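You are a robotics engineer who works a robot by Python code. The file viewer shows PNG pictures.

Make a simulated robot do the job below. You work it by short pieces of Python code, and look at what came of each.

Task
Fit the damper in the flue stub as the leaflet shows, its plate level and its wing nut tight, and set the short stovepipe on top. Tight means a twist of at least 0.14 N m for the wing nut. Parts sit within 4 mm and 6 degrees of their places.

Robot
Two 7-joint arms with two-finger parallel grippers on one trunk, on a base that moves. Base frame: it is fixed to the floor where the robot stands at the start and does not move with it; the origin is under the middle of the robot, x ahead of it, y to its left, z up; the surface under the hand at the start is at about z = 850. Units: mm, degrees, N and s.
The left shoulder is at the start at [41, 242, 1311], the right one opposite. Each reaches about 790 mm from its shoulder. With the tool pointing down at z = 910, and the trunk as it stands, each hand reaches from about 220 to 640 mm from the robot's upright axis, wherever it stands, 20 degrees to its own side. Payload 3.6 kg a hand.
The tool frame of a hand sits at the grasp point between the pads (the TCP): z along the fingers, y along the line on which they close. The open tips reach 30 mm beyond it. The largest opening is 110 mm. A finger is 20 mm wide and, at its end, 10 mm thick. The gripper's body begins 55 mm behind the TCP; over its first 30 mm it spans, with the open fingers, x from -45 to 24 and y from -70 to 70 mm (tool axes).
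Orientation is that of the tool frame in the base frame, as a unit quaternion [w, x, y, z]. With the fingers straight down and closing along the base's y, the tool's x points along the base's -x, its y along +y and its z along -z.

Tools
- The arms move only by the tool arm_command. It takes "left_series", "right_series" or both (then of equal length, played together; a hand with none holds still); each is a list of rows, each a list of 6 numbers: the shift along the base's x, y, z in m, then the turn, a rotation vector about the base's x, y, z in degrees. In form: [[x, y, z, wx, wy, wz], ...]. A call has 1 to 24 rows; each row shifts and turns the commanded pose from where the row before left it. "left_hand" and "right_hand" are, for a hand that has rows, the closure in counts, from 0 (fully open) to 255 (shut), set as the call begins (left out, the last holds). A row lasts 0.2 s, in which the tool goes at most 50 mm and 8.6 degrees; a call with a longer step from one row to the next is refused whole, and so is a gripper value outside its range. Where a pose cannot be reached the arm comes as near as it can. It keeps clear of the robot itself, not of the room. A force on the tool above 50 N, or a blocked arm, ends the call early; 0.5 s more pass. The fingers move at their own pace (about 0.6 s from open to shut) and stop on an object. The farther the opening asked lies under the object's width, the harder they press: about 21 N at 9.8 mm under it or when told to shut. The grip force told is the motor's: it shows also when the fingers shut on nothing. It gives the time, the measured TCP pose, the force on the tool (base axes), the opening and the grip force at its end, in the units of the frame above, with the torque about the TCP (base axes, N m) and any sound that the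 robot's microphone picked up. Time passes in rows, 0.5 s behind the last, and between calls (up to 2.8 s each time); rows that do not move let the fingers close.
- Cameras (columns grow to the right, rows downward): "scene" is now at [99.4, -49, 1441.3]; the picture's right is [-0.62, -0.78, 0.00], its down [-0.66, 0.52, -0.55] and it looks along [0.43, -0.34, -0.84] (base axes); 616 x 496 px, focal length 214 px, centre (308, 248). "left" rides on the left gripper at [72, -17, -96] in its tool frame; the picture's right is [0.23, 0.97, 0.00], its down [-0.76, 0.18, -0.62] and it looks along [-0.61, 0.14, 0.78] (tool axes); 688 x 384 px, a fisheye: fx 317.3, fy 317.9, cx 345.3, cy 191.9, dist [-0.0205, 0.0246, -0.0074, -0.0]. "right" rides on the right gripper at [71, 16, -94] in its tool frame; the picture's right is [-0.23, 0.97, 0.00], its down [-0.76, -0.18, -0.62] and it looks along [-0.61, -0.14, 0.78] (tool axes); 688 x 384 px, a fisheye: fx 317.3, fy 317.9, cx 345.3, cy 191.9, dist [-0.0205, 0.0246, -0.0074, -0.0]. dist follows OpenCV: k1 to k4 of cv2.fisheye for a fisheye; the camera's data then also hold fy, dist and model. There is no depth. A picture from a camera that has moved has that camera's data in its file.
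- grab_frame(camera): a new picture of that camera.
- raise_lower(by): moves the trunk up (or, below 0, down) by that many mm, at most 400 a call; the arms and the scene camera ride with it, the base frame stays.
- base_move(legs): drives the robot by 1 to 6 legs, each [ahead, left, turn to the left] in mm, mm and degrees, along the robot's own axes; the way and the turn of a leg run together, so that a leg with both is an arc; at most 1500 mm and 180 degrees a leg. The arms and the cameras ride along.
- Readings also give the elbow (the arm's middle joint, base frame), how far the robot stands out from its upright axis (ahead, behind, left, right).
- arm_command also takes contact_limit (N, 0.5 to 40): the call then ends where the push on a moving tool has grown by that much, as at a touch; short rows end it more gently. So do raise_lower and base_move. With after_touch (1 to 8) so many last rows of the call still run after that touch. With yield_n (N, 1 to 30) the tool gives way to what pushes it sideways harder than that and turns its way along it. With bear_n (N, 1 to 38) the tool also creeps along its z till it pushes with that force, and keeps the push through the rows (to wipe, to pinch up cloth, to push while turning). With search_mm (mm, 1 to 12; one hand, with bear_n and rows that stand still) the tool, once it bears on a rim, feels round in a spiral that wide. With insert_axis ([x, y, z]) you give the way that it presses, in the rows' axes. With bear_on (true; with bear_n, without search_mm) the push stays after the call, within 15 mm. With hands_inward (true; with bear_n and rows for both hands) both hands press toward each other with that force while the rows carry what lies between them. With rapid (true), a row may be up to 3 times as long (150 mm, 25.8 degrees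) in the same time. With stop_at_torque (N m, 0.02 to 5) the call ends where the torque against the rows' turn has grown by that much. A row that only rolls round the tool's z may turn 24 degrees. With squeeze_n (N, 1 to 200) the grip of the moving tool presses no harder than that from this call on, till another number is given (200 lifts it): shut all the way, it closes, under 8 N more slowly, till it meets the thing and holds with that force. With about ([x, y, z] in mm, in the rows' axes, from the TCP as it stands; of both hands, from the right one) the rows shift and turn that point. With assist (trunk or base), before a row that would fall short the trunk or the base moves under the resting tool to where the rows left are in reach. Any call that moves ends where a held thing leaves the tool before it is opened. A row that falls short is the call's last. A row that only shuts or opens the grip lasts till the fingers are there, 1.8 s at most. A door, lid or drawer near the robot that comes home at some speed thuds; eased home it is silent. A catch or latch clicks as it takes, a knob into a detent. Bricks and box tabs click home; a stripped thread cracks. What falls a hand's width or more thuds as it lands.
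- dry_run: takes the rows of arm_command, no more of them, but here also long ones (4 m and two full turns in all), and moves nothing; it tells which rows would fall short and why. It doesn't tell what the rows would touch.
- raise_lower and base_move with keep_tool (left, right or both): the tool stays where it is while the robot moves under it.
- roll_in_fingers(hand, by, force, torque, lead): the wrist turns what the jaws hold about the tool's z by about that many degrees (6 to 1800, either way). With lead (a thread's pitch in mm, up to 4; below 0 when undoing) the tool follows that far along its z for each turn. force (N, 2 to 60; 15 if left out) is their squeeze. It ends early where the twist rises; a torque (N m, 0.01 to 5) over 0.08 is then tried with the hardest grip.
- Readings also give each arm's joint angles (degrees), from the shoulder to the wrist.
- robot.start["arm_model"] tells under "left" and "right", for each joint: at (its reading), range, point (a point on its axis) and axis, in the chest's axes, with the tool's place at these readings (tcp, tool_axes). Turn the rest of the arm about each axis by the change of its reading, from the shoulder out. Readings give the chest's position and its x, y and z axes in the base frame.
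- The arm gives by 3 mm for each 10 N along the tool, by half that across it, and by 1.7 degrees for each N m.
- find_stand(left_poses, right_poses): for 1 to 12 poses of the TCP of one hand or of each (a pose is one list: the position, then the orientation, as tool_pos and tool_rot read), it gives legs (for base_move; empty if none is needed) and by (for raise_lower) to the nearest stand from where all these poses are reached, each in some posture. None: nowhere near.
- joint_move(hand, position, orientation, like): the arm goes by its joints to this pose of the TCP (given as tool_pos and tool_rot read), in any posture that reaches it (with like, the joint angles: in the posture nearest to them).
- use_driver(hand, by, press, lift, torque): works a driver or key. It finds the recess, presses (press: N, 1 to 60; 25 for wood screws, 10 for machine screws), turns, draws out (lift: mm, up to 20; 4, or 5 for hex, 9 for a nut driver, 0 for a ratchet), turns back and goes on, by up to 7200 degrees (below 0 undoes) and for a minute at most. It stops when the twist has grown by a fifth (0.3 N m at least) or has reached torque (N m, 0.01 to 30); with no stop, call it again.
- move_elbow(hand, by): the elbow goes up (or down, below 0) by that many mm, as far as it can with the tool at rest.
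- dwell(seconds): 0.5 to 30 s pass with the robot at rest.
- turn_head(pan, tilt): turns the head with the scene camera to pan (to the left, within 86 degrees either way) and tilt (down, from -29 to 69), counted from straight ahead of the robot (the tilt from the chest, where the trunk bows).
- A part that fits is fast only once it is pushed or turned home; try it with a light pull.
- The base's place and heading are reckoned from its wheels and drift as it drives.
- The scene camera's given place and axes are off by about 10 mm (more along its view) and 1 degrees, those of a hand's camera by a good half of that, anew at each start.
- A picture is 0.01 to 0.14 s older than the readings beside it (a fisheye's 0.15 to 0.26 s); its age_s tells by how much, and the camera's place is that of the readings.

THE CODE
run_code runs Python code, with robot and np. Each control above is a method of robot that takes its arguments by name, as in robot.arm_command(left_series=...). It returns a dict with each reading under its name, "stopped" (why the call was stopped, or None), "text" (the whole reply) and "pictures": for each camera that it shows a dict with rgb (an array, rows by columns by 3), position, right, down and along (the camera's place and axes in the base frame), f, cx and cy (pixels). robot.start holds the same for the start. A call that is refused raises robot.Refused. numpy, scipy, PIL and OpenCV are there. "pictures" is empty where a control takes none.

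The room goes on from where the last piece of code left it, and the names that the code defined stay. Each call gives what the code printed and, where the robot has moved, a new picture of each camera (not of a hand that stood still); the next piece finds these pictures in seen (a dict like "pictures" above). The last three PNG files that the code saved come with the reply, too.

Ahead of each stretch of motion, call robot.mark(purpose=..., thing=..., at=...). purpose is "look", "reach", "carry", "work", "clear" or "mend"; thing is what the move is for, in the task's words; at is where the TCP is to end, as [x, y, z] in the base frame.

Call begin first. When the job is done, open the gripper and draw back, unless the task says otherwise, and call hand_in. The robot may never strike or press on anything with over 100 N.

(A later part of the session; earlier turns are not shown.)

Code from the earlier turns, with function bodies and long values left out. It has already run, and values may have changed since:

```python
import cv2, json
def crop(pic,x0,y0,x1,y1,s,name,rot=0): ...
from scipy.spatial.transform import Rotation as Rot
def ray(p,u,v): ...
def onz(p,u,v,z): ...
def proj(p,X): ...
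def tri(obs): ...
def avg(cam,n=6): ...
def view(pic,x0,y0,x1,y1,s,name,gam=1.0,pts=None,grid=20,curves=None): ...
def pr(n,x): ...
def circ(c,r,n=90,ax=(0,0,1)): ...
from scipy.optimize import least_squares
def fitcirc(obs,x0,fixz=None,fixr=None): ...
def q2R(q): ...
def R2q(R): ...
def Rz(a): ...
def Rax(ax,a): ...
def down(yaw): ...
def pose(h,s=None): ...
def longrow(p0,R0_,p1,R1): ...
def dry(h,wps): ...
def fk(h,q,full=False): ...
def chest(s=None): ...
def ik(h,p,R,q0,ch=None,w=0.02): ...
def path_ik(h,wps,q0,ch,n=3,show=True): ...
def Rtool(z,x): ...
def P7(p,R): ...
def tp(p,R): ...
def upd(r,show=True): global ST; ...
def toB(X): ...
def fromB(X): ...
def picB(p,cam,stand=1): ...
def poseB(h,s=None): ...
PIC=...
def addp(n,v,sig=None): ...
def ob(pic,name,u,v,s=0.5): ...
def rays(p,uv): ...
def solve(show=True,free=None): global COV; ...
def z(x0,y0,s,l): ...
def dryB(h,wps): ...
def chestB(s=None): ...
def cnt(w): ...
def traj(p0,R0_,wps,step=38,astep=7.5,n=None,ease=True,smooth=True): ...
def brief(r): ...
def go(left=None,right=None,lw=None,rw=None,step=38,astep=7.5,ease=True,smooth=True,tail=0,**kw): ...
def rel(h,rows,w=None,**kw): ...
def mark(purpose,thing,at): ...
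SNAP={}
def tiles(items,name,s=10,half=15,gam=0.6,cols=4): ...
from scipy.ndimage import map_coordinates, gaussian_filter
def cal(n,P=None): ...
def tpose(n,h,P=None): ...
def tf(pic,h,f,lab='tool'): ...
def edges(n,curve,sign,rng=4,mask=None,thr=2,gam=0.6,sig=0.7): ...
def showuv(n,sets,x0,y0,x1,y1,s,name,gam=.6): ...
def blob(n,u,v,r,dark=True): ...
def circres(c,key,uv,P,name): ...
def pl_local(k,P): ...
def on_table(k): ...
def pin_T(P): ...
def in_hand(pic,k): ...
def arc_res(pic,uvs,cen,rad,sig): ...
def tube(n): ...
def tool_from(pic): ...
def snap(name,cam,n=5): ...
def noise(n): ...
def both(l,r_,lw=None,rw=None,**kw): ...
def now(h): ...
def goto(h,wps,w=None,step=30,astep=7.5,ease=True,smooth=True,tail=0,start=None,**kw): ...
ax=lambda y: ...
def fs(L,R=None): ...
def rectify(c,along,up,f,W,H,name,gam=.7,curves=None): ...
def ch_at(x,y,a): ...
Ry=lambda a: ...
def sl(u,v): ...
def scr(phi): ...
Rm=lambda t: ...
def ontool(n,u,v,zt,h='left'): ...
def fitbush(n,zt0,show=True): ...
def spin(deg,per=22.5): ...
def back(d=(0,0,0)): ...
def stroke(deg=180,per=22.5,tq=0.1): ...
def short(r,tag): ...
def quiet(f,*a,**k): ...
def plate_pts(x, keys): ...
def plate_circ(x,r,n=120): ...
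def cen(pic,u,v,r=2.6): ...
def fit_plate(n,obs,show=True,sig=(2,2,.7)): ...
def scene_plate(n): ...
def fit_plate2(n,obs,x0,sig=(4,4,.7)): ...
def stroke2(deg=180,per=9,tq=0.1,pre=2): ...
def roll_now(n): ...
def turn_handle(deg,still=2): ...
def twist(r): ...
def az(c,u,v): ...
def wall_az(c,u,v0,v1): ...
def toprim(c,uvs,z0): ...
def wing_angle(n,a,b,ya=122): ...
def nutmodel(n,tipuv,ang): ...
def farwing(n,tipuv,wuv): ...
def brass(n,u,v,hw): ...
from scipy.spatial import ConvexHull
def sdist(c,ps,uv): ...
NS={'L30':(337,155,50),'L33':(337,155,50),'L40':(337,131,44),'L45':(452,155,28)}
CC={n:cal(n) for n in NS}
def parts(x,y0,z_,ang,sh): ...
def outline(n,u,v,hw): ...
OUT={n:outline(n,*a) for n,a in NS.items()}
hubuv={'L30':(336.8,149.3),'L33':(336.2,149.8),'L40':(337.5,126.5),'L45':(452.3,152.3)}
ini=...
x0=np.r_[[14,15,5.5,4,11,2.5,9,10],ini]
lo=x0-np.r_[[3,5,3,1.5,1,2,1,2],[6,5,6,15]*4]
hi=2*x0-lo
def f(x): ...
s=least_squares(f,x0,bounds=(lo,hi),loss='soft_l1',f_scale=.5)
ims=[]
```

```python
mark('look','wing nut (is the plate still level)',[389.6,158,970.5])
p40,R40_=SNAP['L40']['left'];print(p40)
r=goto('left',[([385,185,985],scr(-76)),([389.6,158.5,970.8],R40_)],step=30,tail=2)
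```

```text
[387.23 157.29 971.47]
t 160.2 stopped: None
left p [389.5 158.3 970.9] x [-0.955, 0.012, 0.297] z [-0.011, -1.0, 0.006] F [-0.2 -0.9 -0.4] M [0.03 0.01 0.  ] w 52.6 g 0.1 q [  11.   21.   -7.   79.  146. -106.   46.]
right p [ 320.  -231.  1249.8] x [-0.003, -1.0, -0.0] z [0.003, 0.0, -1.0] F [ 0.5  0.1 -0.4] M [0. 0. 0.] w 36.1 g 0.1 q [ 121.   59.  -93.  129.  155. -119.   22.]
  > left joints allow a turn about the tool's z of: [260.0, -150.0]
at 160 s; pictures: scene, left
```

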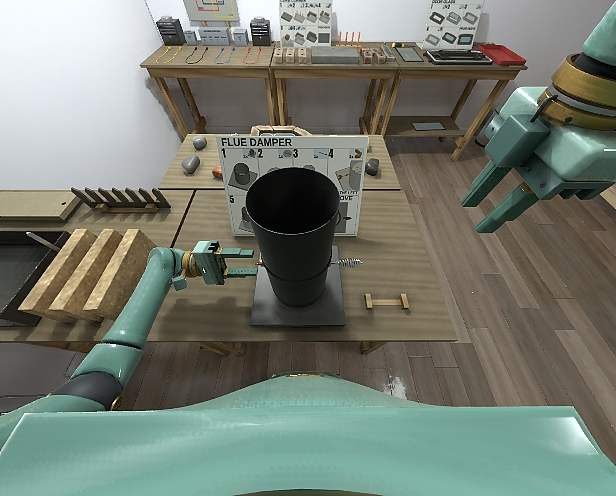

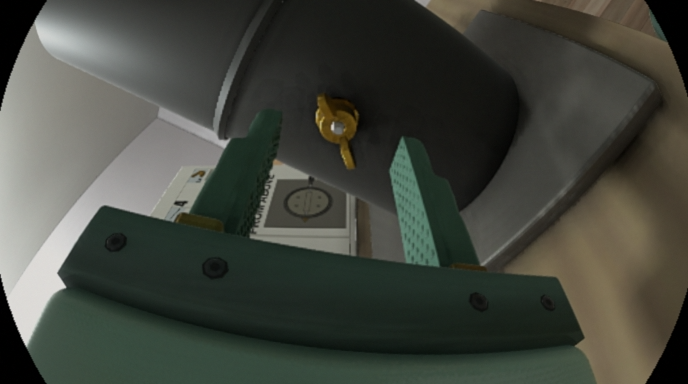

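```python
L46=snap('L46','left');S46=snap('S46','scene');print(SNAP['L46']['left'][0],np.degrees(Rot.from_matrix(SNAP['L46']['left'][1]@R40_.T).as_rotvec()))
tiles([(cal('L40'),337,131),(L46,337,131)],'a.png',s=7,half=48,gam=.45,cols=2)
SH=s.x[:8].copy()
def nutfit(n,u,v,hw,an):
    o=outline(n,u,v,hw);c=cal(n);d=ray(c,u,v-4);X=c['position']+d*(114-c['position'][1])/d[1]
    q=least_squares(lambda x:sdist(c,parts(*x,SH),o),[X[0],104,X[2],an],loss='soft_l1',f_scale=.5);print(n,q.x,np.abs(q.fun).mean());return q.x
nutfit('L40',337,131,44,-49);nutfit('L46',337,131,48,-49)
```

```text
[388.72 158.04 970.1 ] [-0.23  0.07 -0.38]
L40 [387.71  99.52 972.1  -49.13] 0.7977574128697525
L46 [388.82 100.27 971.16 -50.99] 0.7261587184255235
at 160 s; pictures: a.png
```

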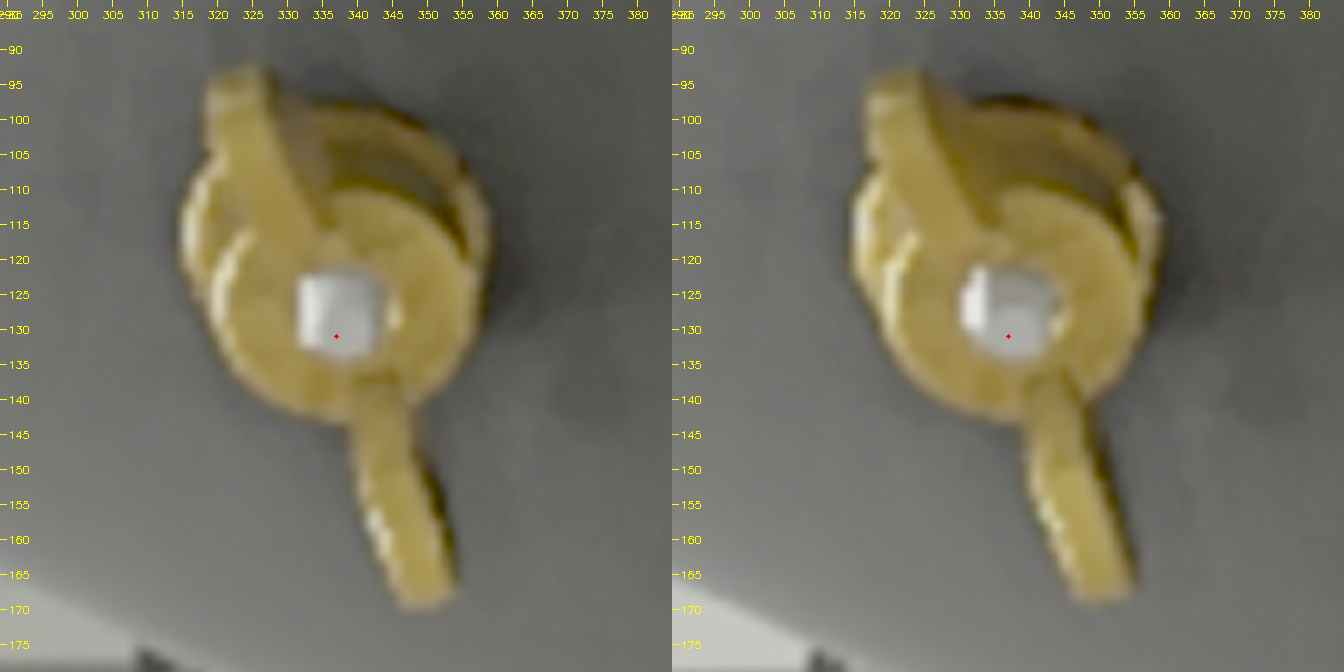

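```python
r=upd(robot.dwell(seconds=6),False)
L47=snap('L47','left');nutfit('L47',337,131,48,-49)
tiles([(L46,337,131),(L47,337,131)],'a.png',s=7,half=48,gam=.45,cols=2)
```

```text
L47 [388.51 100.69 971.27 -51.04] 0.6388504312579018
at 166 s; pictures: scene, a.png
```

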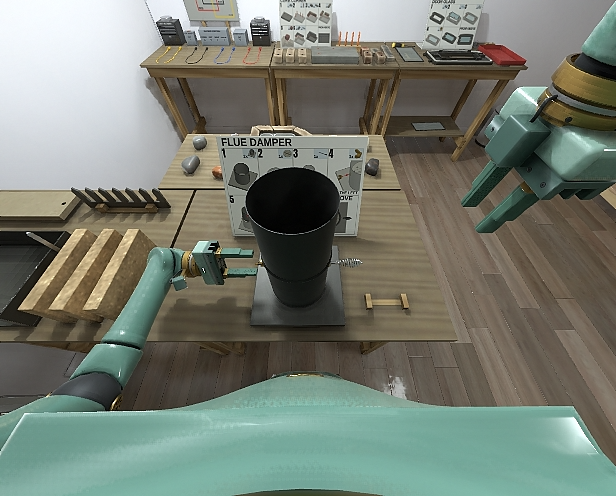

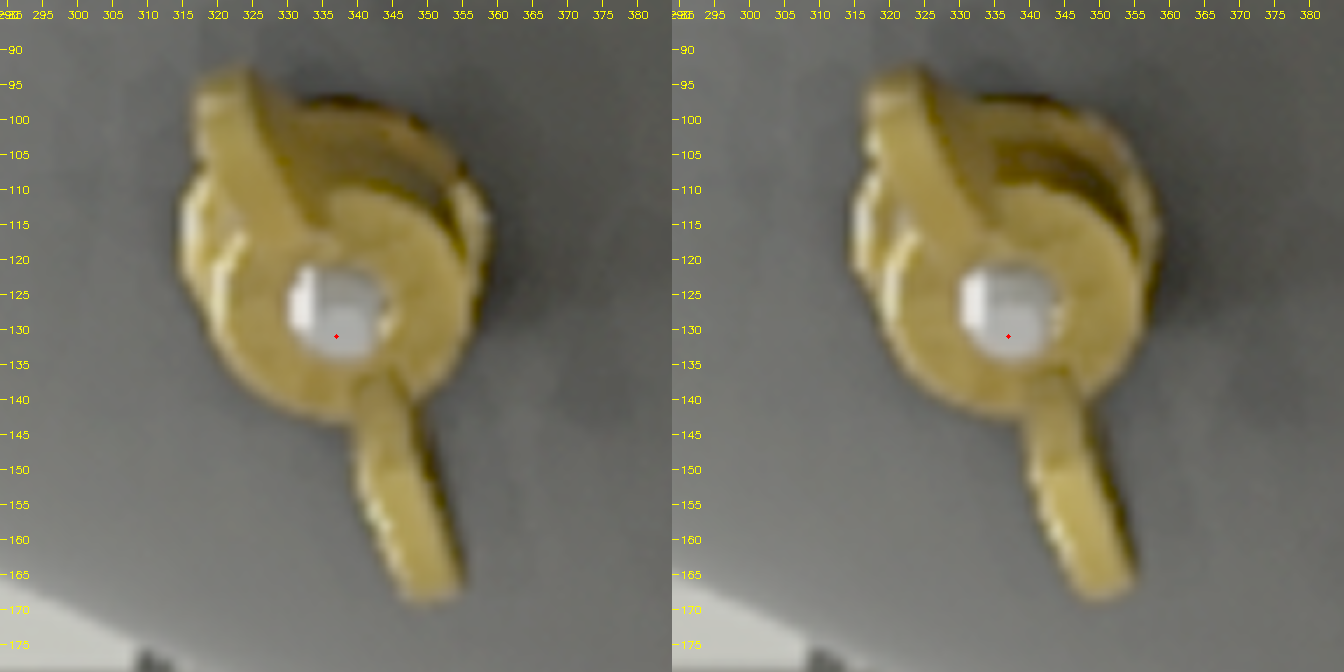

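```python
mark('clear','wing nut',[350,240,1085])
r=goto('left',[([387,186,980],scr(-76)),([350,240,1085],scr(-88))],step=32,tail=1)
```

```text
t 167.9 stopped: None
left p [ 350.4  238.6 1084.9] x [-0.999, -0.005, 0.033] z [0.005, -1.0, -0.001] F [-0.5  0.2  0.7] M [ 0.01  0.   -0.01] w 52.6 g 0.1 q [   2.   33.    6.  102.  158. -107.   48.]
right p [ 320.2 -231.  1249.6] x [-0.003, -1.0, -0.002] z [0.001, 0.002, -1.0] F [ 0.  -0.1  0.4] M [-0.01 -0.01  0.04] w 36.1 g 0.1 q [ 121.   59.  -93.  129.  155. -119.   22.]
  > left joints allow a turn about the tool's z of: [250.0, -140.0]
at 168 s; pictures: scene, left
```

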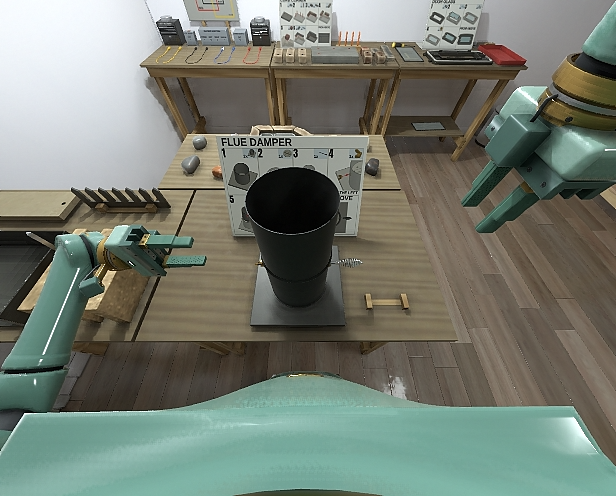

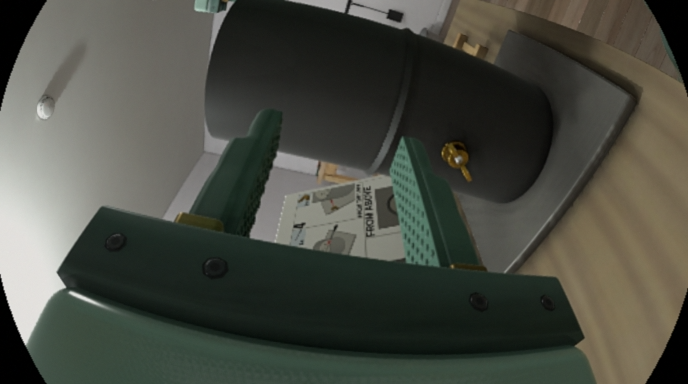

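Request:
hand_in()

```text
Handed in.
```

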